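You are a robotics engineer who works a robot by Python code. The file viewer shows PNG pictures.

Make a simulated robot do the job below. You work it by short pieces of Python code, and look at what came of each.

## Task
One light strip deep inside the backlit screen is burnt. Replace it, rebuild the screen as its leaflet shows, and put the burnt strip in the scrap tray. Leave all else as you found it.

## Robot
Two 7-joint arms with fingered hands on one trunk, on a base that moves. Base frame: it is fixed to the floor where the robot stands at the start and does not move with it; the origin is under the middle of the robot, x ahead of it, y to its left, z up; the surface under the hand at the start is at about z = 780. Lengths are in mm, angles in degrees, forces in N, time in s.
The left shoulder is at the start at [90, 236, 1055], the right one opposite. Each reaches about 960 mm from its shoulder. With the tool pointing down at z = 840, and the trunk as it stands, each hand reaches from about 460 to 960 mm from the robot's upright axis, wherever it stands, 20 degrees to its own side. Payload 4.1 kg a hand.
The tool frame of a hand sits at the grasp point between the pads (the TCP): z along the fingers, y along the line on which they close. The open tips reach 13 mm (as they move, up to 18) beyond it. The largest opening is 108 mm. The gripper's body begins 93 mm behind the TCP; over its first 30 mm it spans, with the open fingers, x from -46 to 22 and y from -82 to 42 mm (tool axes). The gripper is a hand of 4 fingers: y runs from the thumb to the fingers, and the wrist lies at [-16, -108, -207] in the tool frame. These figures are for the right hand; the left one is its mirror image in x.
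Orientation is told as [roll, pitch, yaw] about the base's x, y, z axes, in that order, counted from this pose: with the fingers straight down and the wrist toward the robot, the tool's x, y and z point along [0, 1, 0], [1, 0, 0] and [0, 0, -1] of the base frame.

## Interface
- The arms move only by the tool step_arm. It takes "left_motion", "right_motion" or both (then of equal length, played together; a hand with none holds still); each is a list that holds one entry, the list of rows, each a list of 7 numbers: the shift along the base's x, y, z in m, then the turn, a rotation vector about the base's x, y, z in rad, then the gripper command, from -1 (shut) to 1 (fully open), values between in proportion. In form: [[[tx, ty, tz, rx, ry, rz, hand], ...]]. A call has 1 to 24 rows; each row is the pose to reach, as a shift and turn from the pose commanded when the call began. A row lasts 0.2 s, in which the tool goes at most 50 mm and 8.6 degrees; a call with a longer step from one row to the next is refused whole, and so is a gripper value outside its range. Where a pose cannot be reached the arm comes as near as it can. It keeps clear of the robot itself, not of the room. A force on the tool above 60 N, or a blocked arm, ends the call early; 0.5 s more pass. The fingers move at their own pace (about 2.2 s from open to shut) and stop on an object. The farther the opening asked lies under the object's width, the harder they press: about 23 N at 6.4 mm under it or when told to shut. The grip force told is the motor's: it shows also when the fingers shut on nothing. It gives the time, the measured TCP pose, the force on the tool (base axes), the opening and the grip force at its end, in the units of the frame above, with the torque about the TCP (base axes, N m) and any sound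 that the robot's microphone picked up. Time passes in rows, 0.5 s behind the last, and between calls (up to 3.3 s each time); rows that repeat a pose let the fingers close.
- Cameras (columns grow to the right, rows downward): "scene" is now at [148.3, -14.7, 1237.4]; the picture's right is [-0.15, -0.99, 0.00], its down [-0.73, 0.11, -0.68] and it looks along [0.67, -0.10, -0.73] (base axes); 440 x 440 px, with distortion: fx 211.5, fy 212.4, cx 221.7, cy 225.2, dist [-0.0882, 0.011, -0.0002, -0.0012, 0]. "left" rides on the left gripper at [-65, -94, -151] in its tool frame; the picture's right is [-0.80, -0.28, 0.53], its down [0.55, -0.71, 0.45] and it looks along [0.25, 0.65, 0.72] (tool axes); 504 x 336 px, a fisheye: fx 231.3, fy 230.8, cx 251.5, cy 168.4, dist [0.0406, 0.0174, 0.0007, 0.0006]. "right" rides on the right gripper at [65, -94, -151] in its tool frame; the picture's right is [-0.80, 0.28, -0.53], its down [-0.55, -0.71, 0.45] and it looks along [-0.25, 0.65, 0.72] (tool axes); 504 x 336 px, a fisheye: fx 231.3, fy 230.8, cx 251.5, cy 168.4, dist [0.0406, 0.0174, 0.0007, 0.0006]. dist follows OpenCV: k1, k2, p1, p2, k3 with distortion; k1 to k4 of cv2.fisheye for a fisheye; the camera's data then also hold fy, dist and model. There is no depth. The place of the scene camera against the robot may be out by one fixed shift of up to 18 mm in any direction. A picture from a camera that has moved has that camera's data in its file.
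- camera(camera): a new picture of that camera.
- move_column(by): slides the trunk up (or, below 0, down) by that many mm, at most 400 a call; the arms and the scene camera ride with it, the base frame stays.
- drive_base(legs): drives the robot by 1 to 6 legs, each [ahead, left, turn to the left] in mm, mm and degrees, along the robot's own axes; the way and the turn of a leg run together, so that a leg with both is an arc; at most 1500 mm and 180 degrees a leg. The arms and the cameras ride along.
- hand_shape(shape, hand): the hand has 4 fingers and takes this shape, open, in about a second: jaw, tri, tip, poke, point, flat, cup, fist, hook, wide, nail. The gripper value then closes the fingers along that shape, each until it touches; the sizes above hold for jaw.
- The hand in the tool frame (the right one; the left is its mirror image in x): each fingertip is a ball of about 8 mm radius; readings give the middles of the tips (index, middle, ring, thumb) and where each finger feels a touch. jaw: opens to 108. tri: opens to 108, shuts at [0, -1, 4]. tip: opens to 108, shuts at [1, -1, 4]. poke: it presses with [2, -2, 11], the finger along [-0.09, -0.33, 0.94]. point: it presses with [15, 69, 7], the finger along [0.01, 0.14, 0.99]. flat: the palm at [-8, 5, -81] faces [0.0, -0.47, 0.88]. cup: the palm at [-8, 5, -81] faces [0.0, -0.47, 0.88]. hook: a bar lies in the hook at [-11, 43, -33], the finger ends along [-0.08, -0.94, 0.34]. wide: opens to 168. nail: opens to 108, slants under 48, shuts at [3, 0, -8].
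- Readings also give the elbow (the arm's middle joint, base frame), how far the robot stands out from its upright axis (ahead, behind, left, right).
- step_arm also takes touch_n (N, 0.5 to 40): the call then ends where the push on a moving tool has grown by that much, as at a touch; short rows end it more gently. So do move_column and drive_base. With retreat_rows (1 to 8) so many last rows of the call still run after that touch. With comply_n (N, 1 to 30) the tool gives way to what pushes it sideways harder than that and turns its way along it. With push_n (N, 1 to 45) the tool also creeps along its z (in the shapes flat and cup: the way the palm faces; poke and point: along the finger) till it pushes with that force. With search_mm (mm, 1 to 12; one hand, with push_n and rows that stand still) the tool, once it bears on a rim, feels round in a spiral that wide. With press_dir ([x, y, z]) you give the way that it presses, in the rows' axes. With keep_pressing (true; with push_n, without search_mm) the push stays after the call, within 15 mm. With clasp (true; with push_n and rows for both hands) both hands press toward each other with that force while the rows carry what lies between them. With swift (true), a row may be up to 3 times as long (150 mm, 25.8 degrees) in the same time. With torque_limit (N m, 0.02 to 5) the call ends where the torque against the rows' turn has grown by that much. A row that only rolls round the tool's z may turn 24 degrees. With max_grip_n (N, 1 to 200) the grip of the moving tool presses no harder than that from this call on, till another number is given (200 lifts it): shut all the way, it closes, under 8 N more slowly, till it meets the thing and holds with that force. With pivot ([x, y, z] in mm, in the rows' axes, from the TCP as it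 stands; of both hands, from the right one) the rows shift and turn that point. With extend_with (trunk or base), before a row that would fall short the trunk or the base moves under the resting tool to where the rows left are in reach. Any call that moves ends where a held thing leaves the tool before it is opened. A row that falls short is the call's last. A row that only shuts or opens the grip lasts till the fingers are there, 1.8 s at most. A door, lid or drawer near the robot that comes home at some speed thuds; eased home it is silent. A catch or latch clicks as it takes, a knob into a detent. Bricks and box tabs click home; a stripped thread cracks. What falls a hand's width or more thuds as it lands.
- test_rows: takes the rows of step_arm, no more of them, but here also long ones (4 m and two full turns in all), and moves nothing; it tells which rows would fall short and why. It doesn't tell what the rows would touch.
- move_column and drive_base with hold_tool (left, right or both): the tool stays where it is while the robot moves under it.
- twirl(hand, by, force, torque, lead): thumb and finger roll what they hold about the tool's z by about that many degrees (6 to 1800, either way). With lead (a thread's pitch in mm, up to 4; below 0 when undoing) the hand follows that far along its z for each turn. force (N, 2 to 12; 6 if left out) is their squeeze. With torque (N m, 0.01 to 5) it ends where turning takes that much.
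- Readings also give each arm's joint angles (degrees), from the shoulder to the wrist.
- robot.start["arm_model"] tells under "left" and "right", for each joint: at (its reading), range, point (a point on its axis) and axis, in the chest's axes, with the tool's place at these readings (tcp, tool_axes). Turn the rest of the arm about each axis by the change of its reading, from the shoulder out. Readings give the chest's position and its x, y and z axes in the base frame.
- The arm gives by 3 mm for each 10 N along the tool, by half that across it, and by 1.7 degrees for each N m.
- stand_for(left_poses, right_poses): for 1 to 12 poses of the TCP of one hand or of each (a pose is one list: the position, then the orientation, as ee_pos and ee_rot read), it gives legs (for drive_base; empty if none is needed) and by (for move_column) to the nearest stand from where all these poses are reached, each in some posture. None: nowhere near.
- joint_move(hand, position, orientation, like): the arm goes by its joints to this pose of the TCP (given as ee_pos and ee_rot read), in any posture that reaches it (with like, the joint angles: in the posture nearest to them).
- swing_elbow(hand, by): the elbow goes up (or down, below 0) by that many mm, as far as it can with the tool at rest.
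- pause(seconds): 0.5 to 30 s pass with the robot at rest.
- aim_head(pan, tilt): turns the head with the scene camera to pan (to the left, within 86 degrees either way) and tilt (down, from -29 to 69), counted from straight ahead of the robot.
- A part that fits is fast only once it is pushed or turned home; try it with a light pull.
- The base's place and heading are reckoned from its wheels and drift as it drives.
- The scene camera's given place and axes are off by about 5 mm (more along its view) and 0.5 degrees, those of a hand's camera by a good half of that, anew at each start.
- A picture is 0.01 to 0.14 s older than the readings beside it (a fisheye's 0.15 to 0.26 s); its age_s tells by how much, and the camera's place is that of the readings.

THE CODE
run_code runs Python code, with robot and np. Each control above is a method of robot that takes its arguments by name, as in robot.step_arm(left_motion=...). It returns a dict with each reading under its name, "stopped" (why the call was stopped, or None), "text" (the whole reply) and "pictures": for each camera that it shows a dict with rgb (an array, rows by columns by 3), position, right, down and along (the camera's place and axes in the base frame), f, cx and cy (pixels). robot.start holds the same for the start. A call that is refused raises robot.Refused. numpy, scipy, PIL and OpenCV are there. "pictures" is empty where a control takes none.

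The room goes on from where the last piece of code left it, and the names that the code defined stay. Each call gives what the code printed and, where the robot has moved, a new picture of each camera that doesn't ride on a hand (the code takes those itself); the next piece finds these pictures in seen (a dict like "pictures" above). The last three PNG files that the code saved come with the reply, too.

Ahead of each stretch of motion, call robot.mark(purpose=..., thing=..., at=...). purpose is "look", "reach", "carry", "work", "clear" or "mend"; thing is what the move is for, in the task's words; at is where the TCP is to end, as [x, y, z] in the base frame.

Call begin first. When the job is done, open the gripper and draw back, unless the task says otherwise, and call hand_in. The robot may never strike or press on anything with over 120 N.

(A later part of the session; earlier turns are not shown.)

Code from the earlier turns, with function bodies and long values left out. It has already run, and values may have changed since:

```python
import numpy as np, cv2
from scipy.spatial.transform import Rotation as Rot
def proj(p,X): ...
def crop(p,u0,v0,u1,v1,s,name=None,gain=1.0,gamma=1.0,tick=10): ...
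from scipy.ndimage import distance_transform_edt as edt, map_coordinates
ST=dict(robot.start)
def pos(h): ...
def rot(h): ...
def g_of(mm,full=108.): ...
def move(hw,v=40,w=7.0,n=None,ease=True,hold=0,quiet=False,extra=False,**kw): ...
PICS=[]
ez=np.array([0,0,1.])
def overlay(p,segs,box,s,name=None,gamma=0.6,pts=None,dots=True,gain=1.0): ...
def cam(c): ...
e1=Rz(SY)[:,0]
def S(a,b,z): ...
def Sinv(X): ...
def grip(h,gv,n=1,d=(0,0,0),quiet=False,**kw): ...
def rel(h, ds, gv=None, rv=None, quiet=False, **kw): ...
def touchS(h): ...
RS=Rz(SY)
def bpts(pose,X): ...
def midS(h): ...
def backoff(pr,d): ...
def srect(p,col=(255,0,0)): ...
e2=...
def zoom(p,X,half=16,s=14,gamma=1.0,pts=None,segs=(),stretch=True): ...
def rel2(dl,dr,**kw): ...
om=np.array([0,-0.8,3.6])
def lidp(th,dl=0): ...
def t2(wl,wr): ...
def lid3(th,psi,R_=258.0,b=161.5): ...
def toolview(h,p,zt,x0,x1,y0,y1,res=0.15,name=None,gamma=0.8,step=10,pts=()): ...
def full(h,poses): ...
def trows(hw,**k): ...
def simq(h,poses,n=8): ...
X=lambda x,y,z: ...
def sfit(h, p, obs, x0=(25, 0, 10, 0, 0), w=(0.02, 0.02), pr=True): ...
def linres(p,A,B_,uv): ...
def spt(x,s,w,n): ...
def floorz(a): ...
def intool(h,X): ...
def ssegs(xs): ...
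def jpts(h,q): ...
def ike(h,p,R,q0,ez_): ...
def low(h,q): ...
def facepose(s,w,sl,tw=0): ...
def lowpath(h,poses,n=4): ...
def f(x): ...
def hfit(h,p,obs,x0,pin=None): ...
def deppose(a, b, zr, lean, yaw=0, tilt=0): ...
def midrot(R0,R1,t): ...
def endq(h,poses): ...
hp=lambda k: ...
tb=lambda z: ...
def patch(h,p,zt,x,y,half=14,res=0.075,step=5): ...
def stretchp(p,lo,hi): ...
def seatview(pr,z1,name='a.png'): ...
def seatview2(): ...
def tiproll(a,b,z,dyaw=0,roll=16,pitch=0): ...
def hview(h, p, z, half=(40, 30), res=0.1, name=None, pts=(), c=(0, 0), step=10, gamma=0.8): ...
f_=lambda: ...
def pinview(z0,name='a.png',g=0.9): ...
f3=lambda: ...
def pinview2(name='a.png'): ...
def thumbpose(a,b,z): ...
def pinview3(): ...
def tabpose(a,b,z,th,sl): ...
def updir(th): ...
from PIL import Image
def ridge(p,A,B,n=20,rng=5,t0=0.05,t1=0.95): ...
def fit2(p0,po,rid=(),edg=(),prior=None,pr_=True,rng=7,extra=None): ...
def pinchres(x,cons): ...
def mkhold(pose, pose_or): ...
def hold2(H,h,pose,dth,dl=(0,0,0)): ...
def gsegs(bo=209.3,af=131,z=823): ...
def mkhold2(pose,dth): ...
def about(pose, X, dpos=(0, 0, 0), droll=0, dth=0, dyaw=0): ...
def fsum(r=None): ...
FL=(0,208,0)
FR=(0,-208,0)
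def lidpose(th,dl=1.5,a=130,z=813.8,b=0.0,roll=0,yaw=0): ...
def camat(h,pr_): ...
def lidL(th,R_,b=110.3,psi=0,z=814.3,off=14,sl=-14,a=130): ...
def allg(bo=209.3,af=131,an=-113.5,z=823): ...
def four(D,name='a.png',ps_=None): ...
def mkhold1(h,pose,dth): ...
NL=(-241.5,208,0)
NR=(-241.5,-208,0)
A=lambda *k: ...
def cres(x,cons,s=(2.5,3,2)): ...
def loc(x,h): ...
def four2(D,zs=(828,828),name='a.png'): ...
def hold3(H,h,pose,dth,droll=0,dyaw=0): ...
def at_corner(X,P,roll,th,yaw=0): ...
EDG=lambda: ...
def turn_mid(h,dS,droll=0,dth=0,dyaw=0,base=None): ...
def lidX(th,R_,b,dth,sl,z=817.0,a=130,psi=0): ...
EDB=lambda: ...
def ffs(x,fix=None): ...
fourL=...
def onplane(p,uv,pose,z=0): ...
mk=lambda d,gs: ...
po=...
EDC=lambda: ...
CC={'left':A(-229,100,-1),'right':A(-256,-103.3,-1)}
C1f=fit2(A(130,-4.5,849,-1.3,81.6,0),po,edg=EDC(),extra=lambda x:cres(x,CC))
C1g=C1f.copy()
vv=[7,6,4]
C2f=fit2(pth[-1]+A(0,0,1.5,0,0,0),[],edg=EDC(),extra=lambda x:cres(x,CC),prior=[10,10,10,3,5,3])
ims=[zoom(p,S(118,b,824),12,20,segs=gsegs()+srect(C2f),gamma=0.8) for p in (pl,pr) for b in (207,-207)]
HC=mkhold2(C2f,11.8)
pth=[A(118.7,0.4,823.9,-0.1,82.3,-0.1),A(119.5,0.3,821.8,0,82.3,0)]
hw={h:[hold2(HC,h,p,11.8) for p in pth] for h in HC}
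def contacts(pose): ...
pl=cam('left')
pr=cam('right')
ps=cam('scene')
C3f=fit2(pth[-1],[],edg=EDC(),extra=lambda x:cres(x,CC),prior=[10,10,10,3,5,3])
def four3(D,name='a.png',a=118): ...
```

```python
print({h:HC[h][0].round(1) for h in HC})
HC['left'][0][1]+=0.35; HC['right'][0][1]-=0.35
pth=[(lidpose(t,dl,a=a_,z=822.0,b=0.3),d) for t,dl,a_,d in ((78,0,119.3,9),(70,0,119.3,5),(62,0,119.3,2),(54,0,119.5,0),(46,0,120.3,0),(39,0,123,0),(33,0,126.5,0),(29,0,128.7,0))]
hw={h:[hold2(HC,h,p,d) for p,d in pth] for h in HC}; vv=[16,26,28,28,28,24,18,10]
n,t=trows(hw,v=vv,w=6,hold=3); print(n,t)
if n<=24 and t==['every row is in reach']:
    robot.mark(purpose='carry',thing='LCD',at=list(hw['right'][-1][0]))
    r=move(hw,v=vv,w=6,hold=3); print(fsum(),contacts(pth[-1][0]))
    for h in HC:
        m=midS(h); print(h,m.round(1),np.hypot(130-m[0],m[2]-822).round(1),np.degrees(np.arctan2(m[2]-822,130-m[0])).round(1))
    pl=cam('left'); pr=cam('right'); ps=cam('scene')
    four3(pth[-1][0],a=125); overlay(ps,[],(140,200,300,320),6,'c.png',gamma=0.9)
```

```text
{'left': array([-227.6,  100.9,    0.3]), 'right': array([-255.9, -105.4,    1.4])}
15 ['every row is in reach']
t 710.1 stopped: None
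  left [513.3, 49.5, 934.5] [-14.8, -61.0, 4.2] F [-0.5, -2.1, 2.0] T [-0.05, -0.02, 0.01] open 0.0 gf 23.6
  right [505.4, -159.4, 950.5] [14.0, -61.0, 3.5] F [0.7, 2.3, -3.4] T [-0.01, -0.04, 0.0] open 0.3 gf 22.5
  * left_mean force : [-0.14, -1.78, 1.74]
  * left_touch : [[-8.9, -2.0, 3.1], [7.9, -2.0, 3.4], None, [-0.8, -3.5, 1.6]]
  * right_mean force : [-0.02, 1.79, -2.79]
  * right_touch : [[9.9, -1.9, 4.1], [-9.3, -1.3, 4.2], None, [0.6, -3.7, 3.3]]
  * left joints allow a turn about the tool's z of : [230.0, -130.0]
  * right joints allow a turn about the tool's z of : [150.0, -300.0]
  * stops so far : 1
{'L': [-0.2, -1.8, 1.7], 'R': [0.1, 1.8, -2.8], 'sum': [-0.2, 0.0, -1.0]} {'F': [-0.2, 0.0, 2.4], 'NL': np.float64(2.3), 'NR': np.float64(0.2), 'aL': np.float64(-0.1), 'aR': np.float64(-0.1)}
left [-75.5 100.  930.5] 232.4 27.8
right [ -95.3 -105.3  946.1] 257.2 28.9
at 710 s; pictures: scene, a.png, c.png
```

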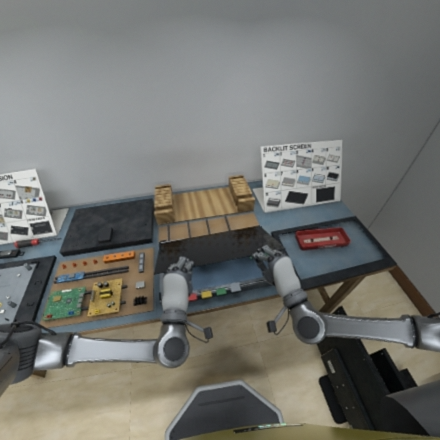

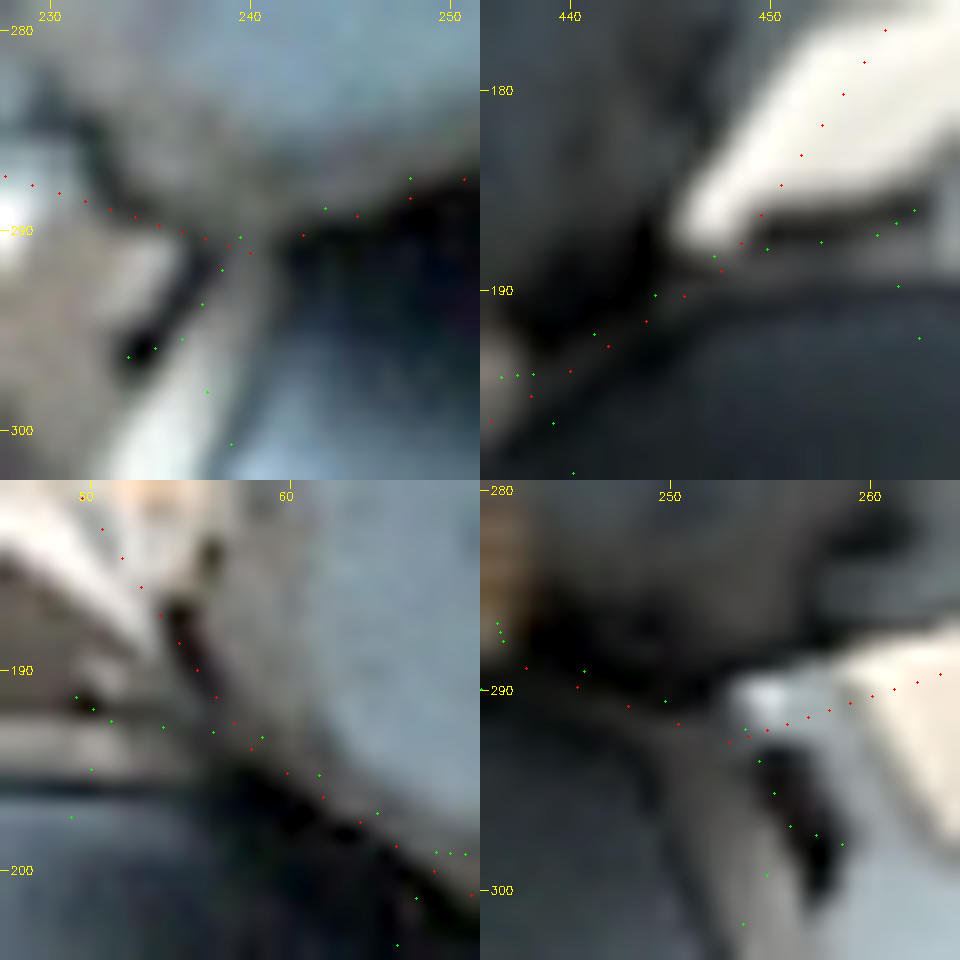

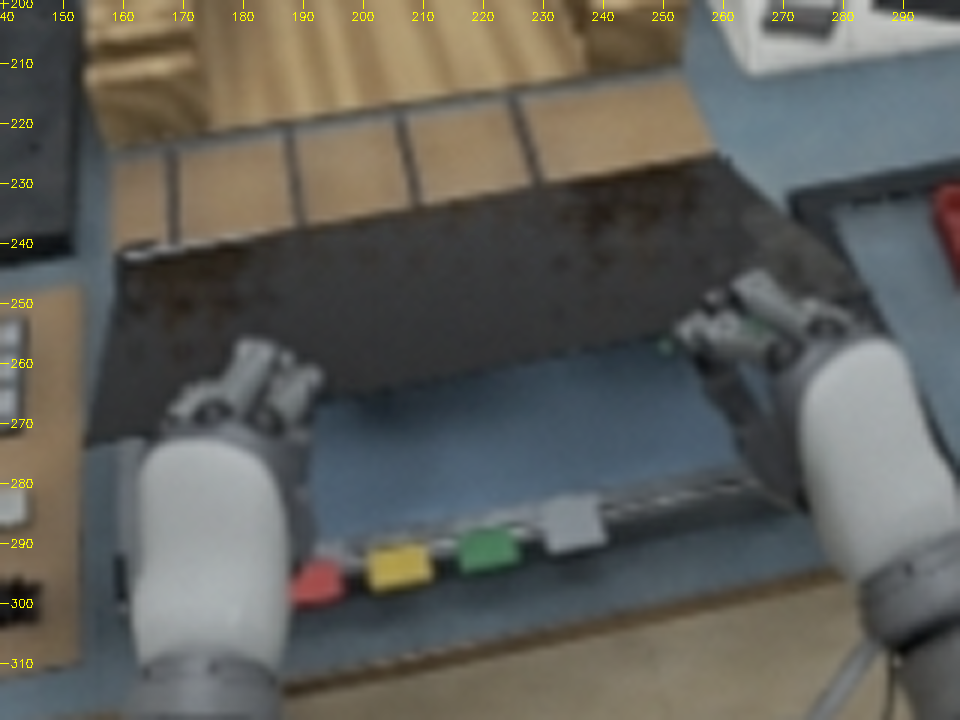

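```python
th=np.radians(28.5); nS=RS@A(np.sin(th),0,np.cos(th)); fS=RS@A(np.cos(th),0,-np.sin(th))
dl=2.3*nS+0.5*fS; dr=-2.3*nS-0.5*fS
robot.mark(purpose='mend',thing='LCD',at=list(pos('right')+dr))
r=rel2([dl*0.5,dl,dl,dl],[dr*0.5,dr,dr,dr]); print(fsum(),contacts(lidpose(28.5,0,a=127,z=822)))
for h in HC:
    m=midS(h); print(h,m.round(1),np.hypot(130-m[0],m[2]-822).round(1),np.degrees(np.arctan2(m[2]-822,130-m[0])).round(1))
pl=cam('left'); pr=cam('right'); ps=cam('scene')
four3(lidpose(28.5,0,a=127,z=822),a=125); overlay(ps,[],(150,215,280,260),7.5,'c.png',gamma=0.7)
```

```text
t 711.4 stopped: None
  left [515.3, 48.8, 935.6] [-14.7, -60.9, 4.2] F [-0.2, -0.7, -0.7] T [-0.01, -0.01, 0.01] open 0.0 gf 23.0
  right [503.2, -158.6, 947.4] [13.9, -61.3, 3.4] F [0.6, 1.4, 0.1] T [0.01, 0.0, 0.03] open 0.3 gf 23.0
  * left_mean force : [-0.02, -3.09, -1.63]
  * left_touch : [[-9.9, -2.5, 3.8], [10.4, -2.9, 3.6], None, [-1.3, -4.7, 3.7]]
  * right_mean force : [0.31, 2.62, 0.73]
  * right_touch : [[11.0, -2.1, 4.3], [-9.1, -1.6, 3.8], None, [0.8, -2.7, 3.3]]
  * left joints allow a turn about the tool's z of : [230.0, -130.0]
  * right joints allow a turn about the tool's z of : [150.0, -300.0]
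  * stops so far : 1
{'L': [-0.2, -3.1, -1.6], 'R': [0.5, 2.6, 0.7], 'sum': [0.3, -0.5, -0.9]} {'F': [0.3, -0.5, 2.6], 'NL': np.float64(0.7), 'NR': np.float64(1.9), 'aL': np.float64(-0.1), 'aR': np.float64(0.4)}
left [-73.2  99.8 930.5] 230.4 28.1
right [ -97.4 -103.9  943.2] 257.7 28.1
at 711 s; pictures: scene, a.png, c.png
```

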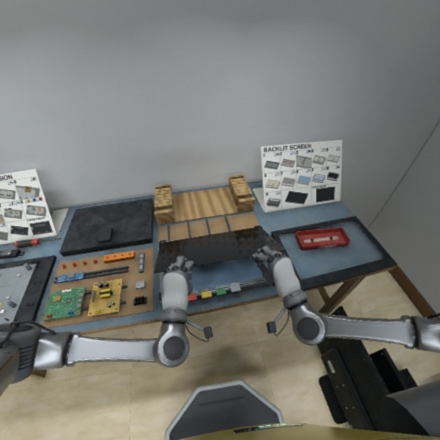

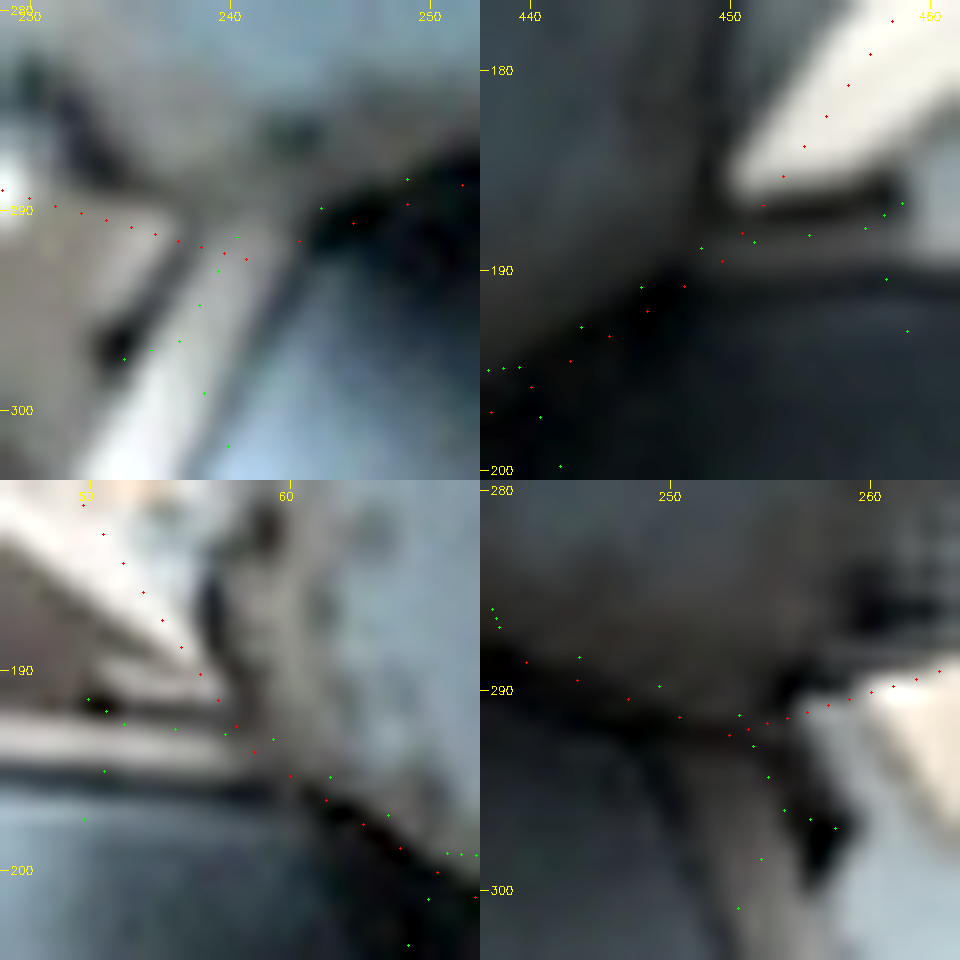

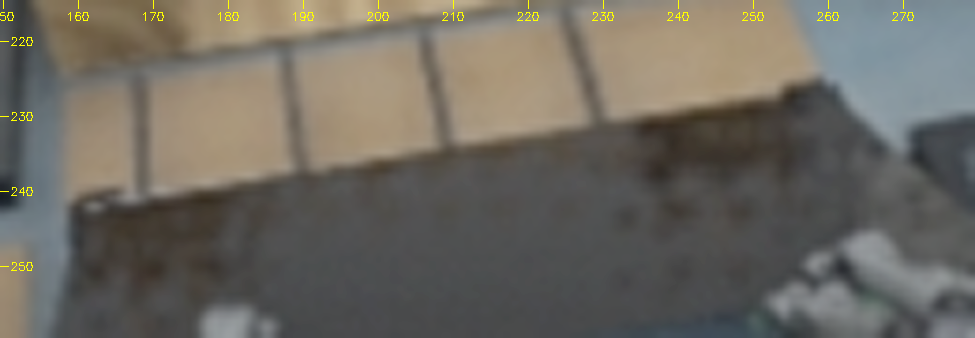

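```python
C4=lidpose(28.1,0,a=127.3,z=822); HC=mkhold2(C4,-0.7); print({h:HC[h][0].round(1) for h in HC})
pth=[(lidpose(25,0,a=128.8,z=822),-0.4),(lidpose(22,0,a=130.3,z=822),0)]
hw={h:[hold2(HC,h,p,d) for p,d in pth] for h in HC}
robot.mark(purpose='carry',thing='LCD',at=list(hw['right'][-1][0]))
r=move(hw,v=[10,8],w=3,hold=3); print(fsum(),contacts(pth[-1][0]))
for h in HC:
    m=midS(h); print(h,m.round(1),np.hypot(130-m[0],m[2]-822).round(1),np.degrees(np.arctan2(m[2]-822,130-m[0])).round(1))
pl=cam('left'); pr=cam('right'); ps=cam('scene')
four3(pth[-1][0],a=125); overlay(ps,[],(150,215,280,260),7.5,'c.png',gamma=0.7)
```

```text
{'left': array([-227.8,   99.9,    4.4]), 'right': array([-254.9, -104.7,    3.3])}
t 713.3 stopped: None
  left [507.3, 48.6, 914.6] [-14.3, -67.8, 3.5] F [-2.0, -0.1, -1.0] T [0.05, 0.01, -0.01] open 0.0 gf 22.9
  right [493.9, -158.4, 923.6] [14.0, -68.1, 3.5] F [-2.2, 1.0, 0.0] T [-0.06, -0.02, 0.05] open 0.3 gf 23.6
  * left_mean force : [-1.83, 2.06, -1.21]
  * left_touch : [[-1.8, -0.6, 3.8], [5.7, -0.9, 3.1], None, [-1.1, -4.1, 3.2]]
  * right_mean force : [-1.57, -0.2, 0.71]
  * right_touch : [[10.4, -0.4, 3.8], [-11.2, -1.0, 3.8], None, [1.1, -3.2, 3.3]]
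  * left joints allow a turn about the tool's z of : [290.0, -120.0]
  * right joints allow a turn about the tool's z of : [170.0, -280.0]
  * stops so far : 1
{'L': [-1.7, 2.2, -1.2], 'R': [-1.6, -0.1, 0.7], 'sum': [-3.3, 2.1, -0.5]} {'F': [-3.3, 2.1, 3.0], 'NL': np.float64(0.6), 'NR': np.float64(2.4), 'aL': np.float64(-0.6), 'aR': np.float64(-2.7)}
left [-81.  100.9 909.2] 228.3 22.5
right [-105.9 -103.3  920.6] 255.7 22.7
at 713 s; pictures: scene, a.png, c.png
```

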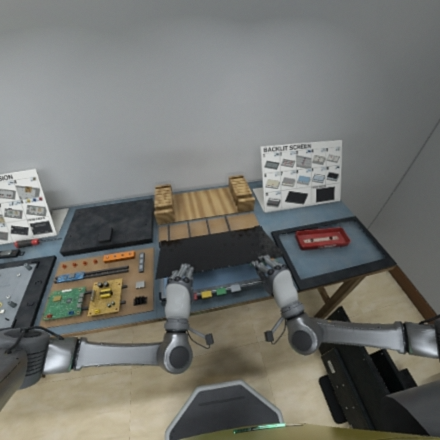

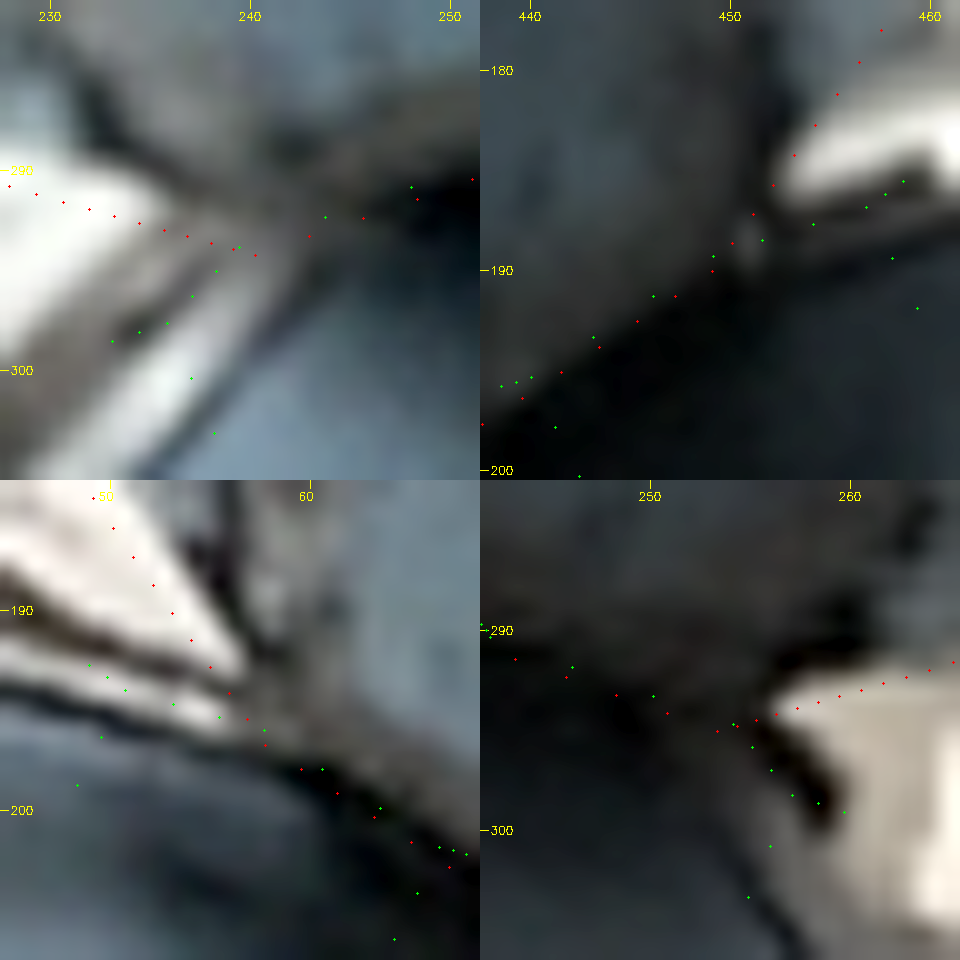

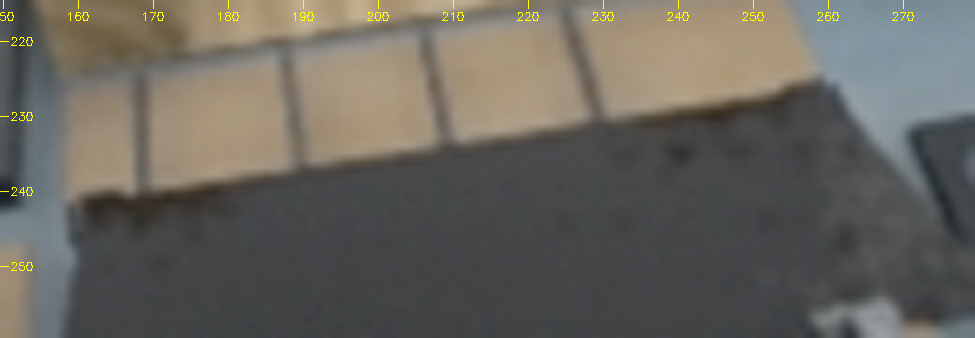

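```python
wWL=tabpose(-183,122,950,38,-14)
robot.mark(purpose='clear',thing='LCD',at=list(wWL[0]))
r=grip('left',g_of(16),n=1,quiet=True); print(r['left_opening'],fsum(),midS('right'),r.get('left_touch'))
m_om=Sinv(pos('right')+rot('right')@om); Rn=np.hypot(130-m_om[0],m_om[2]-823); thn=np.degrees(np.arctan2(m_om[2]-823,130-m_om[0])); print(m_om,Rn,thn)
bb=m_om[1]+0.6; Rf=Rn-0.9
w0=lidX(thn,Rn,m_om[1],0.3,14,z=823); print((w0[0]-pos('right')).round(1),np.degrees(Rot.from_matrix(w0[1]@rot('right').T).as_rotvec()).round(1))
pl0=(pos('left'),rot('left'))
wl=[backoff(pl0,14),backoff(pl0,32),(backoff(pl0,66)[0]+np.array([0,8,0.]),midrot(pl0[1],wWL[1],0.4)),wWL,wWL,wWL,wWL]
wr=[lidX(t,R_,bb,d,14,z=823) for t,R_,d in ((thn,Rn-0.5,0.3),(thn-0.2,Rf,0),(19,Rf,-1),(14,Rf,-4.2),(9,Rf,-7.7),(5,Rf,-10.5),(2.2,Rf,-12.4))]
vv=[14,22,26,26,22,15,9]
n,t=trows({'left':wl,'right':wr},v=vv,w=6); print(n,t)
if t==['every row is in reach'] and r.get('left_touch') is None:
    robot.mark(purpose='carry',thing='LCD',at=list(wr[-1][0]))
    r=move({'left':wl,'right':wr},v=vv,w=6,hold=3); print(fsum(),midS('right'),touchS('right'))
    pl=cam('left'); pr=cam('right'); ps=cam('scene'); C7=lidpose(2.2,0,z=824.3)
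    fourL(C7); crop(pl,174,150,504,336,3,'b.png',gamma=0.7); overlay(ps,allg(),(140,200,300,320),6,'c.png',gamma=0.7)
```

```text
17.0 {'L': [-0.5, 0.2, 0.1], 'R': [-2.4, 0.6, -0.2], 'sum': [-2.9, 0.7, -0.1]} [-106.02 -104.3   919.75] None
[-104.75 -104.34  921.34] 254.5166134683634 22.730530670671463
[ 0. -0.  0.] [-0.   0.3  0.2]
10 ['every row is in reach']
t 718.6 stopped: None
  left [402.8, 64.7, 951.7] [-14.5, -51.9, 3.6] F [-0.3, 0.1, 0.3] T [-0.03, -0.03, 0.02] open 17.0 gf 0.0
  right [474.2, -160.3, 833.7] [13.1, -75.6, 4.5] F [-1.3, 0.0, -1.1] T [0.0, -0.07, 0.02] open 0.3 gf 22.9
  * left_mean force : [-0.06, 0.0, 0.21]
  * right_mean force : [-2.03, -0.25, -1.09]
  * right_touch : [[6.4, -1.6, 4.9], [-8.8, -1.5, 4.8], None, [0.7, -4.5, 1.5]]
  * left joints allow a turn about the tool's z of : [180.0, -120.0]
  * right joints allow a turn about the tool's z of : [30.0, -180.0]
  * stops so far : 1
{'L': [-0.1, 0.0, 0.2], 'R': [-2.0, -0.1, -1.1], 'sum': [-2.1, -0.1, -0.9]} [-125.56 -104.77  830.61] [[-125.1, -98.1, 831.3], [-121.5, -112.9, 830.6], None, [-127.6, -104.5, 829.0]]
at 719 s; pictures: scene, a.png, b.png, c.png
```

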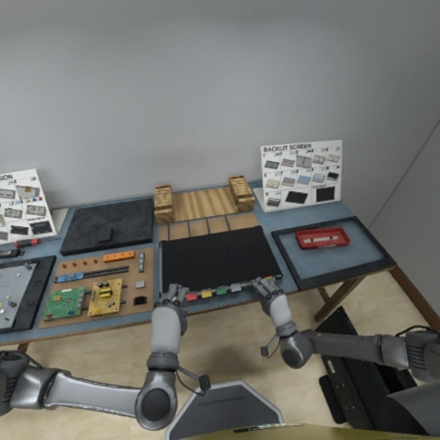

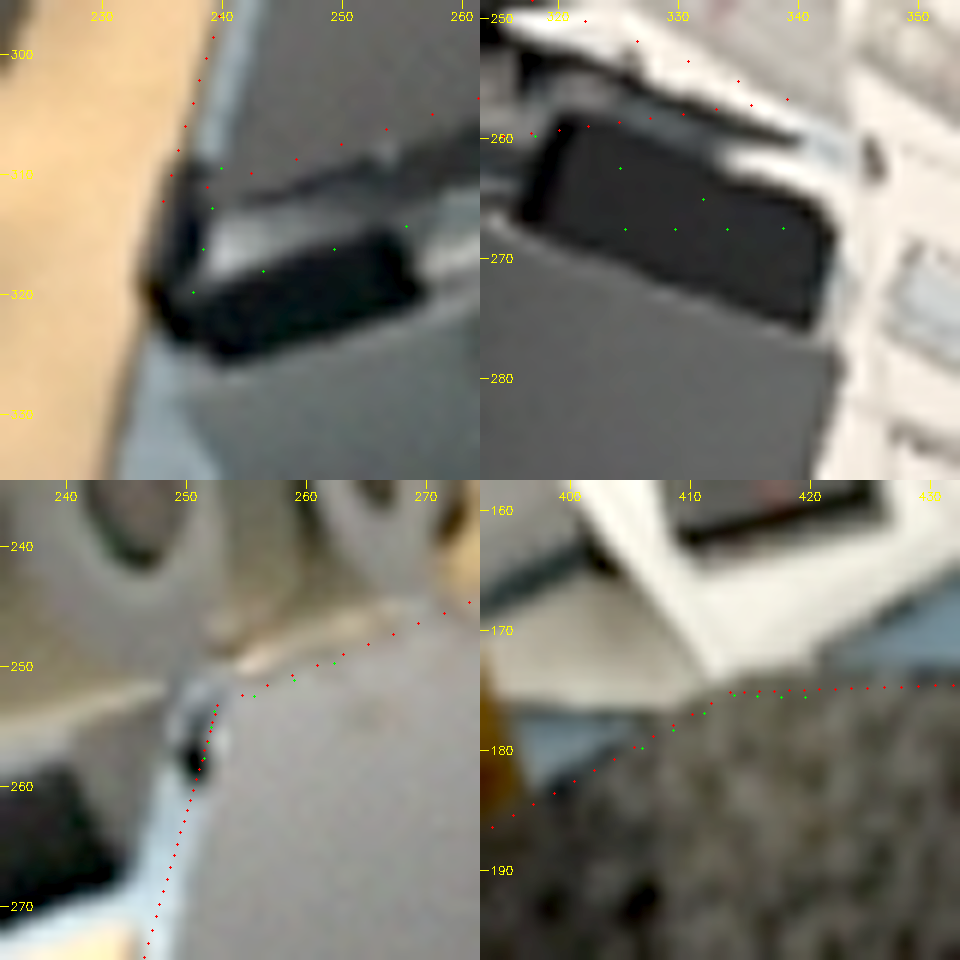

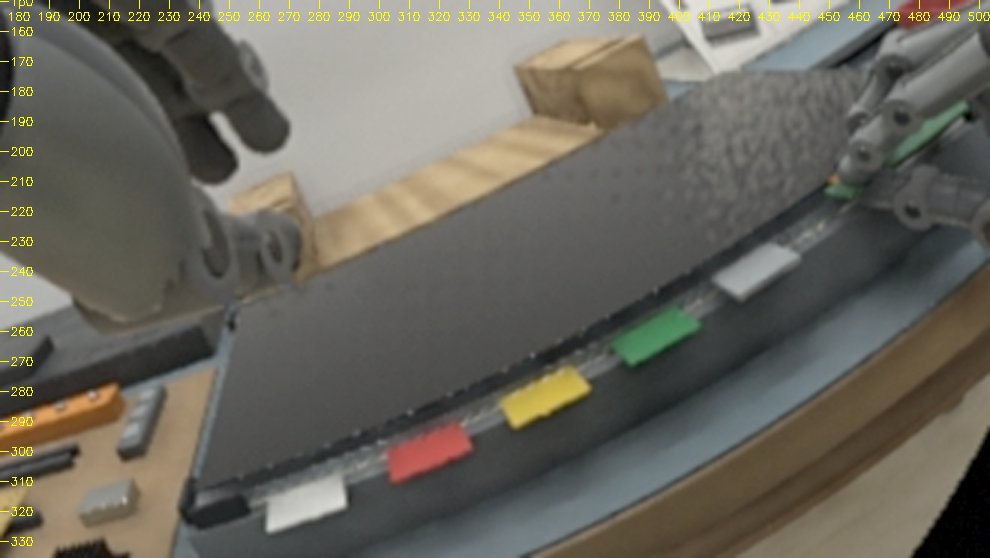

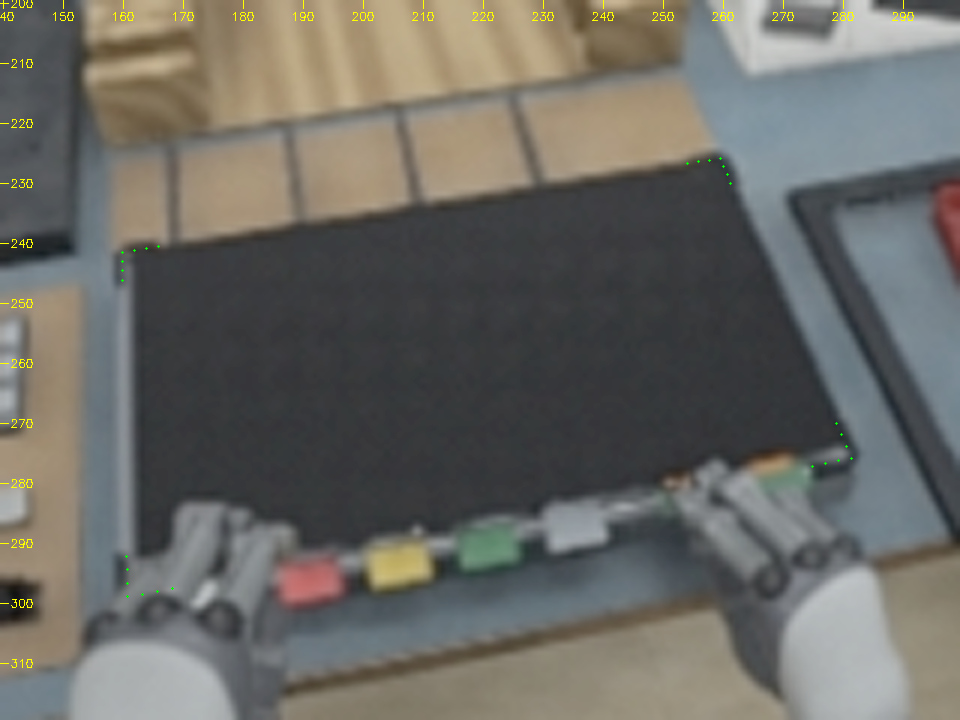

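```python
pl=cam('left'); pr=cam('right'); ps=cam('scene')
Lf=PICS[[i for i,(c,p) in enumerate(PICS) if c=='left' and abs(Sinv(p['position'])[0]+365)<4][-4]][1]
print([(i,c,Sinv(p['position']).round(0).tolist()) for i,(c,p) in enumerate(PICS) if c!='right'][-40:])
crop(pl,225,240,285,336,10,'a.png',gamma=0.7,tick=5)
crop(ps,150,230,190,305,12,'b.png',gamma=0.7,tick=5)
crop(ps,245,218,290,290,12,'c.png',gamma=0.7,tick=5)
```

```text
[(461, 'scene', [-435.0, 71.0, 1486.0]), (462, 'left', [-364.0, 98.0, 980.0]), (464, 'scene', [-435.0, 71.0, 1486.0]), (465, 'left', [-364.0, 98.0, 980.0]), (467, 'scene', [-434.0, 71.0, 1486.0]), (468, 'left', [-365.0, 97.0, 980.0]), (470, 'scene', [-435.0, 71.0, 1483.0]), (471, 'left', [-365.0, 97.0, 980.0]), (473, 'scene', [-435.0, 71.0, 1483.0]), (474, 'left', [-365.0, 98.0, 980.0]), (476, 'scene', [-435.0, 71.0, 1483.0]), (477, 'left', [-365.0, 97.0, 980.0]), (479, 'scene', [-435.0, 71.0, 1483.0]), (480, 'left', [-365.0, 97.0, 980.0]), (482, 'scene', [-436.0, 71.0, 1485.0]), (483, 'left', [-365.0, 98.0, 980.0]), (485, 'scene', [-436.0, 71.0, 1484.0]), (486, 'left', [-365.0, 97.0, 980.0]), (488, 'scene', [-437.0, 71.0, 1484.0]), (489, 'left', [90.0, 78.0, 1118.0]), (491, 'scene', [-432.0, 71.0, 1484.0]), (492, 'left', [89.0, 76.0, 1118.0]), (494, 'left', [-40.0, 80.0, 1197.0]), (496, 'scene', [-432.0, 70.0, 1483.0]), (497, 'left', [-40.0, 80.0, 1197.0]), (499, 'scene', [-432.0, 70.0, 1483.0]), (500, 'left', [-50.0, 80.0, 1171.0]), (502, 'scene', [-432.0, 70.0, 1484.0]), (503, 'left', [-48.0, 76.0, 1168.0]), (505, 'scene', [-433.0, 70.0, 1484.0]), (506, 'left', [-256.0, 76.0, 932.0]), (508, 'scene', [-435.0, 70.0, 1484.0]), (509, 'left', [-254.0, 77.0, 933.0]), (511, 'scene', [-435.0, 71.0, 1484.0]), (512, 'left', [-260.0, 76.0, 889.0]), (514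, 'scene', [-436.0, 71.0, 1485.0]), (515, 'left', [-364.0, 98.0, 977.0]), (517, 'scene', [-437.0, 71.0, 1484.0]), (518, 'left', [-364.0, 98.0, 977.0]), (520, 'scene', [-437.0, 71.0, 1484.0])]
at 719 s; pictures: a.png, b.png, c.png
```

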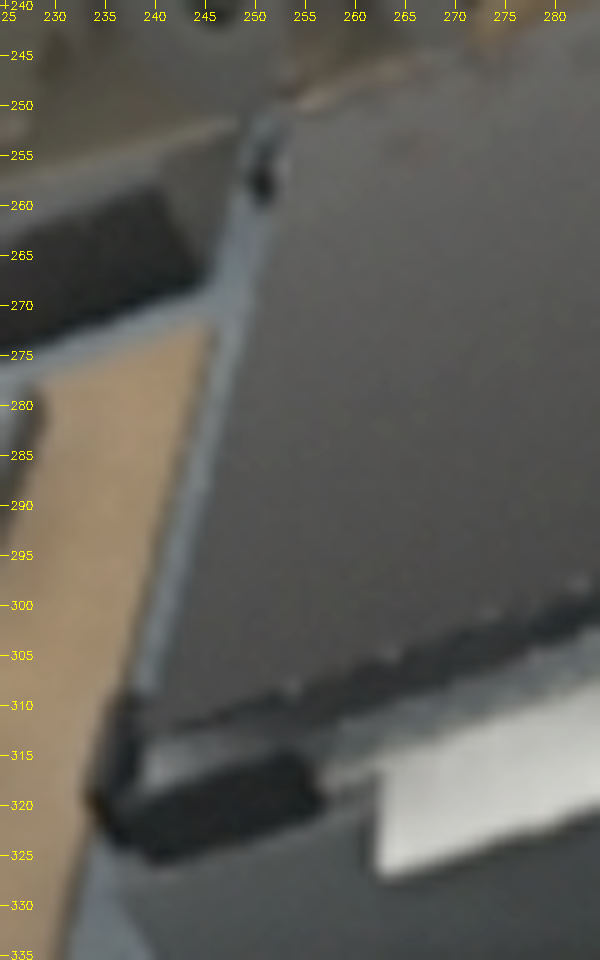

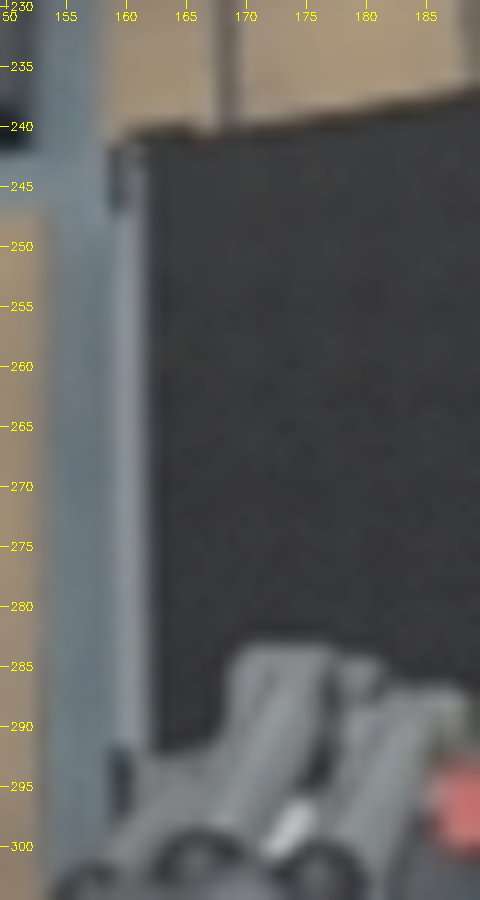

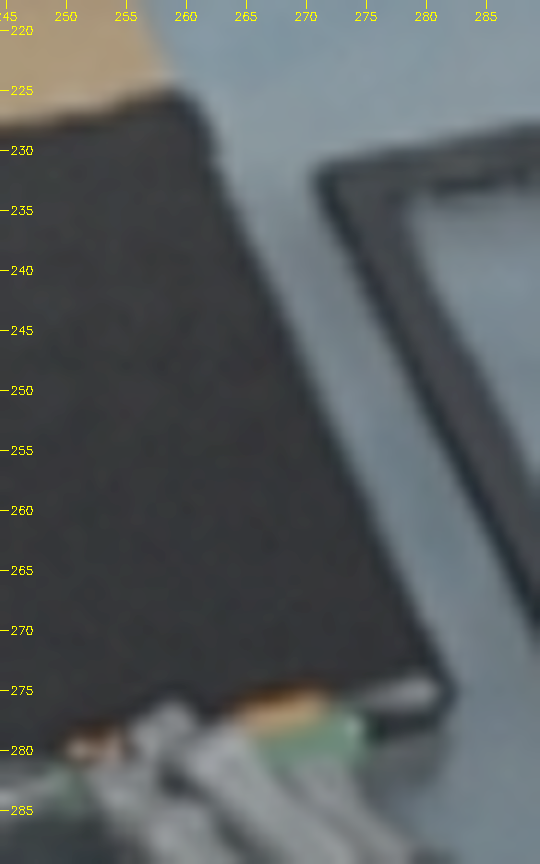

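```python
def prof(p,a0,a1,bs,zf):
    out=[]
    for b in bs:
        aa=np.linspace(a0,a1,25); uv=proj(p,np.array([S(a,b,zf(a)) for a in aa])); im=p['rgb'].astype(float).mean(2)
        out.append(map_coordinates(im,[uv[:,1],uv[:,0]],order=3).mean())
    return np.array(out)
from PIL import ImageDraw
def plot(curves,xs,name,W=900,H=300):
    im=Image.new('RGB',(W,H),'white'); d=ImageDraw.Draw(im)
    X=lambda x:(x-xs[0])/(xs[-1]-xs[0])*(W-1)
    for x in xs:
        if abs(x-round(x/2)*2)<1e-6: d.line([(X(x),0),(X(x),H)],fill=(225,225,225)); d.text((X(x)+2,2),str(int(x)),fill='black')
    for c,col in curves: d.line([(X(x),H-1-v/255*H) for x,v in zip(xs,c)],fill=col,width=2)
    return np.array(im)
Sf=PICS[488][1]; zl=lambda a:824.3+(130-a)*0.031; zf=lambda a:821.5
rows=[]
for bs in (np.arange(222,190,-0.25),np.arange(-190,-222,-0.25)):
    cur=[(prof(ps,50,100,bs,zl),'red'),(prof(ps,-80,-30,bs,zl),'orange'),(prof(Sf,50,100,bs,zf),'blue'),(prof(Sf,-80,-30,bs,zf),'cyan'),(prof(Sf,112,126,bs,lambda a:823),'green'),(prof(ps,112,126,bs,lambda a:823),'black')]
    rows.append(plot(cur,bs,None,H=400))
Image.fromarray(np.vstack(rows)).save('a.png')
```

```text
at 719 s; pictures: a.png
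```

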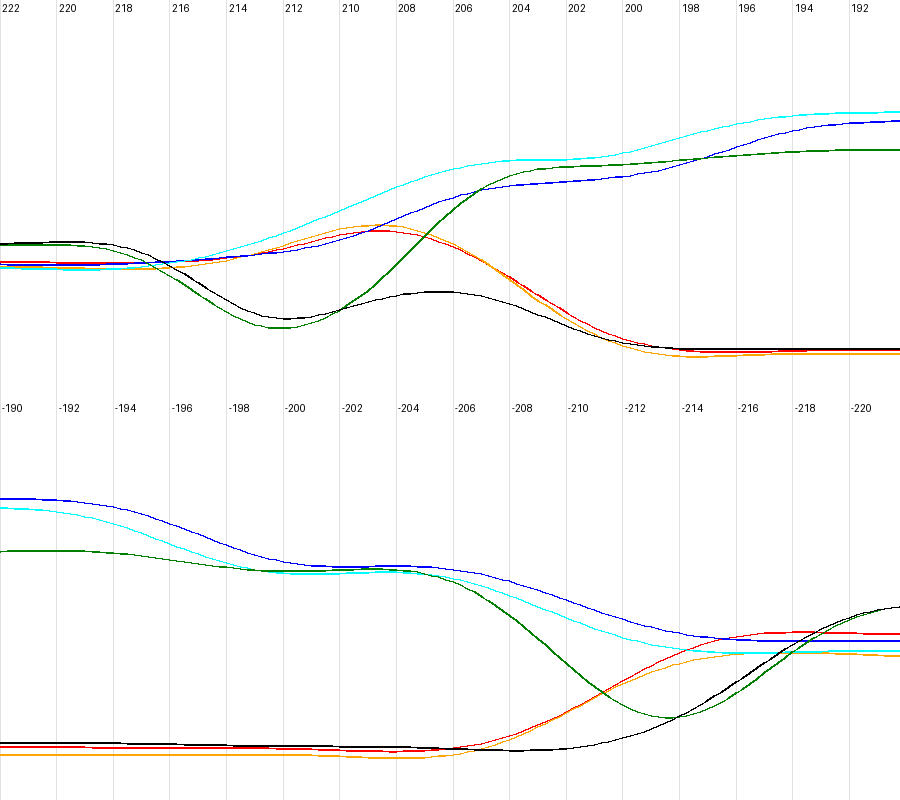

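```python
robot.mark(purpose='carry',thing='LCD',at=list(pos('right')+2.8*e2+0.5*e1))
r=rel('right',[1.4*e2+0.4*e1]+[2.8*e2+0.5*e1]*3,quiet=True)
print(r['stopped'],fsum(),midS('right'),touchS('right'))
pl=cam('left'); pr=cam('right'); ps=cam('scene')
def edgeplot(ps,zl,name='a.png'):
    rows=[]
    for bs in (np.arange(222,190,-0.25),np.arange(-190,-222,-0.25)):
        cur=[(prof(ps,50,100,bs,zl),'red'),(prof(ps,-80,-30,bs,zl),'orange'),(prof(Sf,112,126,bs,lambda a:823),'green'),(prof(ps,112,126,bs,lambda a:823),'black'),(prof(Sf,-108,-94,bs,lambda a:823),'cyan'),(prof(ps,-108,-94,bs,lambda a:823),'blue')]
        rows.append(plot(cur,bs,None,H=400))
    Image.fromarray(np.vstack(rows)).save(name)
edgeplot(ps,zl); fourL(C7,'b.png')
```

```text
None {'L': [0.3, 0.0, -0.2], 'R': [-0.5, -1.1, -1.2], 'sum': [-0.2, -1.0, -1.3]} [-124.28 -102.54  829.48] [[-124.5, -92.2, 829.8], [-117.9, -114.3, 830.5], None, [-126.7, -102.2, 829.5]]
at 721 s; pictures: scene, a.png, b.png
```

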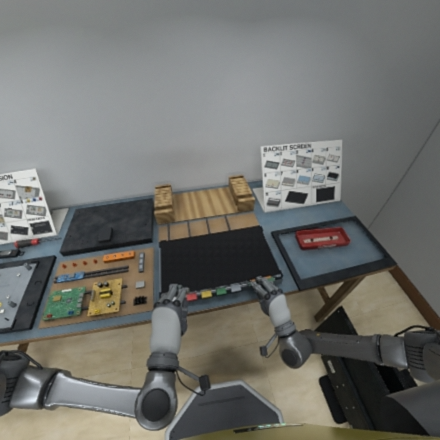

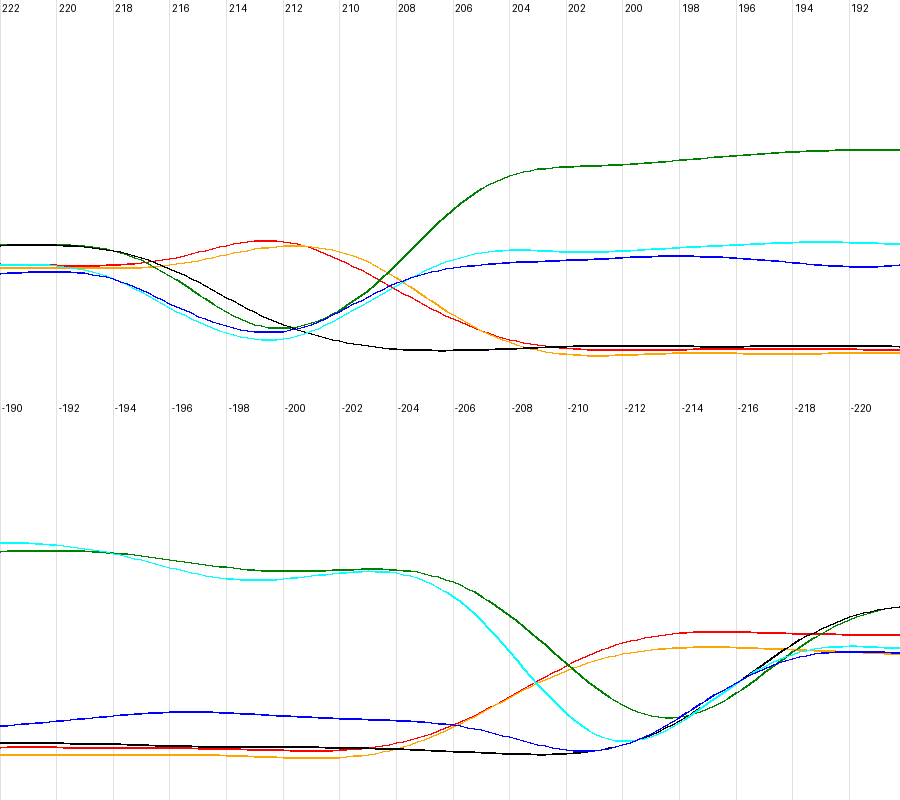

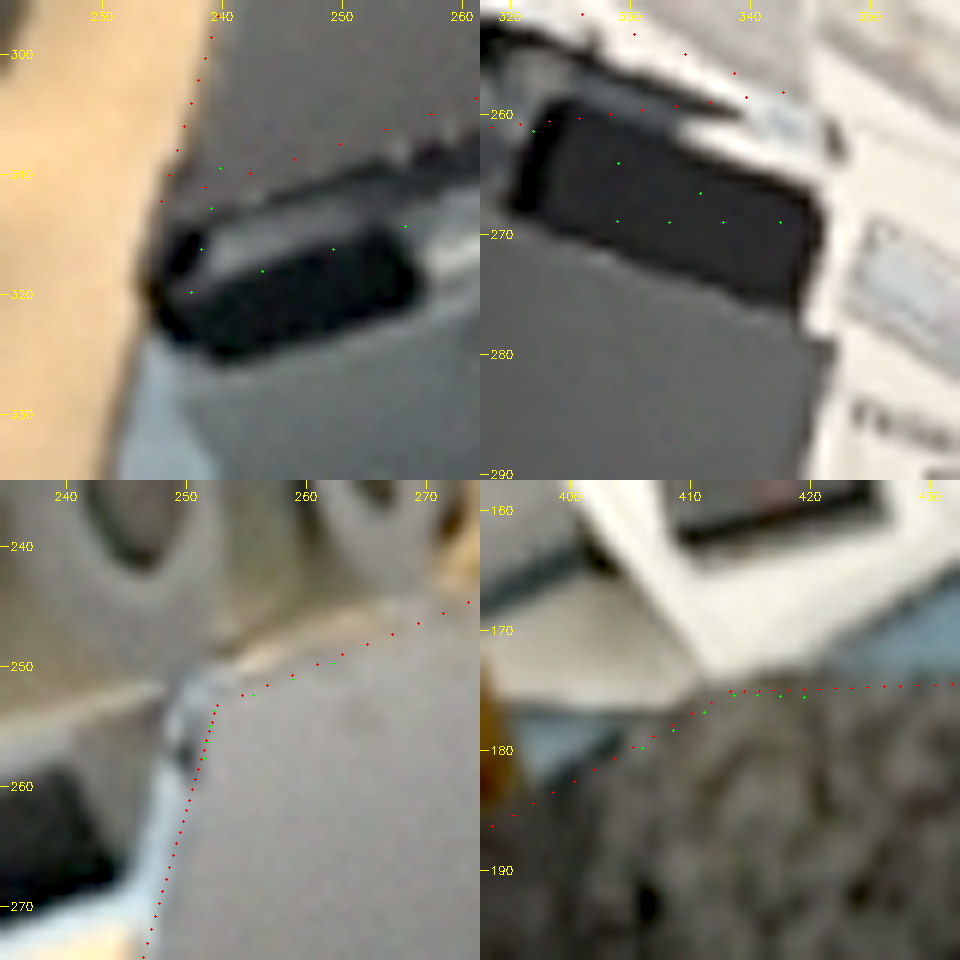

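```python
ps_old=PICS[520][1]
ims=[crop(p,150,232,176,305,12,None,gamma=0.7,tick=5) for p in (Sf,ps_old,ps)]
Image.fromarray(np.hstack(ims)).save('a.png')
ims=[crop(p,225,240,265,336,8,None,gamma=0.7,tick=5) for p in (PICS[486][1],PICS[518][1],pl)]
Image.fromarray(np.hstack(ims)).save('b.png')
```

```text
at 721 s; pictures: a.png, b.png
```

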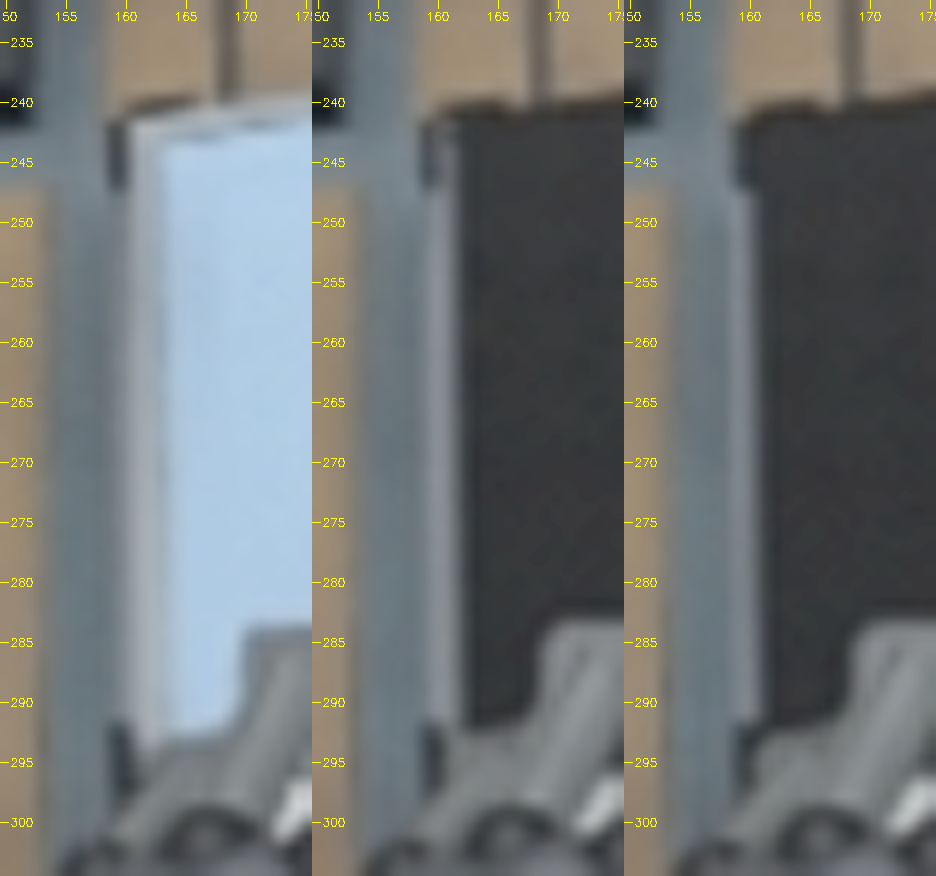

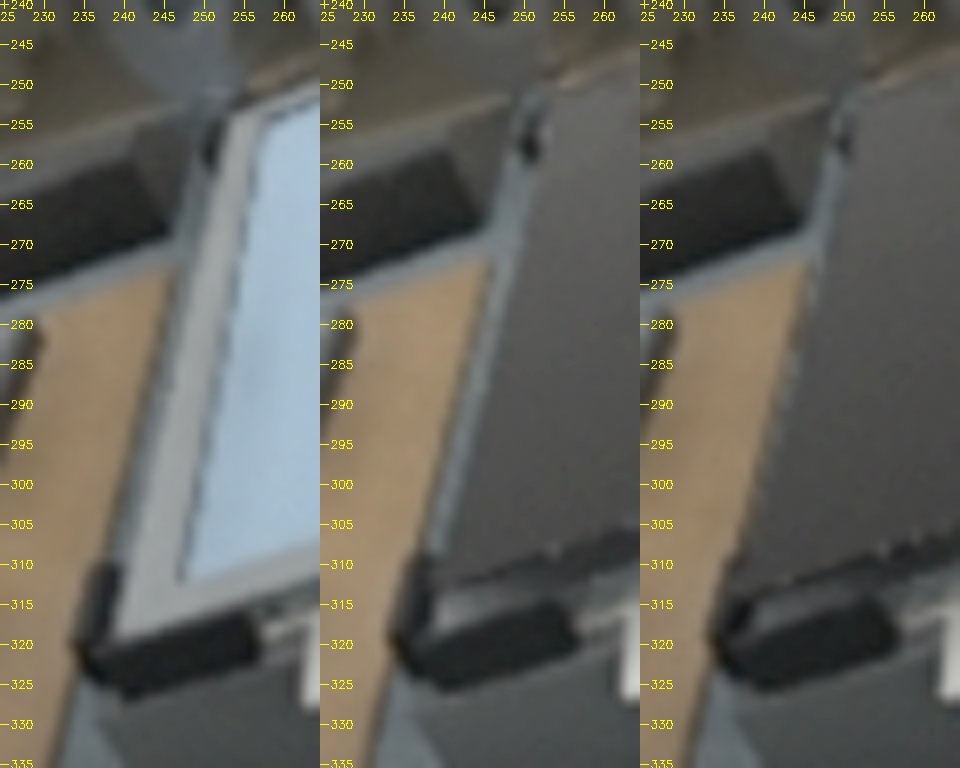

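```python
robot.mark(purpose='carry',thing='LCD',at=list(pos('right')-7.8*ez))
o=0.3*e1-0.3*e2
r=rel('right',[o-2.5*ez,o-5*ez,o-6.8*ez]+[o-7.8*ez]*3,quiet=True,touch_n=6)
print(r['stopped'],fsum(),midS('right'),touchS('right'))
pl=cam('left'); pr=cam('right'); ps=cam('scene'); C7=lidpose(0,0,z=824.3)
fourL(C7); crop(pl,174,150,504,336,3,'b.png',gamma=0.7); edgeplot(ps,lambda a:824.3,'c.png')
```

```text
stopped in row 4 (right hand): the force on the tool changed by as much as was asked; the commanded pose now lies on the row's line, as far along as the tool got {'L': [1.2, 0.2, -0.5], 'R': [-2.1, -0.1, 1.4], 'sum': [-0.9, 0.2, 0.9]} [-123.11 -102.14  828.22] [[-123.7, -92.6, 829.0], [-117.8, -114.1, 829.1], None, [-124.0, -100.8, 826.4]]
at 722 s; pictures: scene, a.png, b.png, c.png
```

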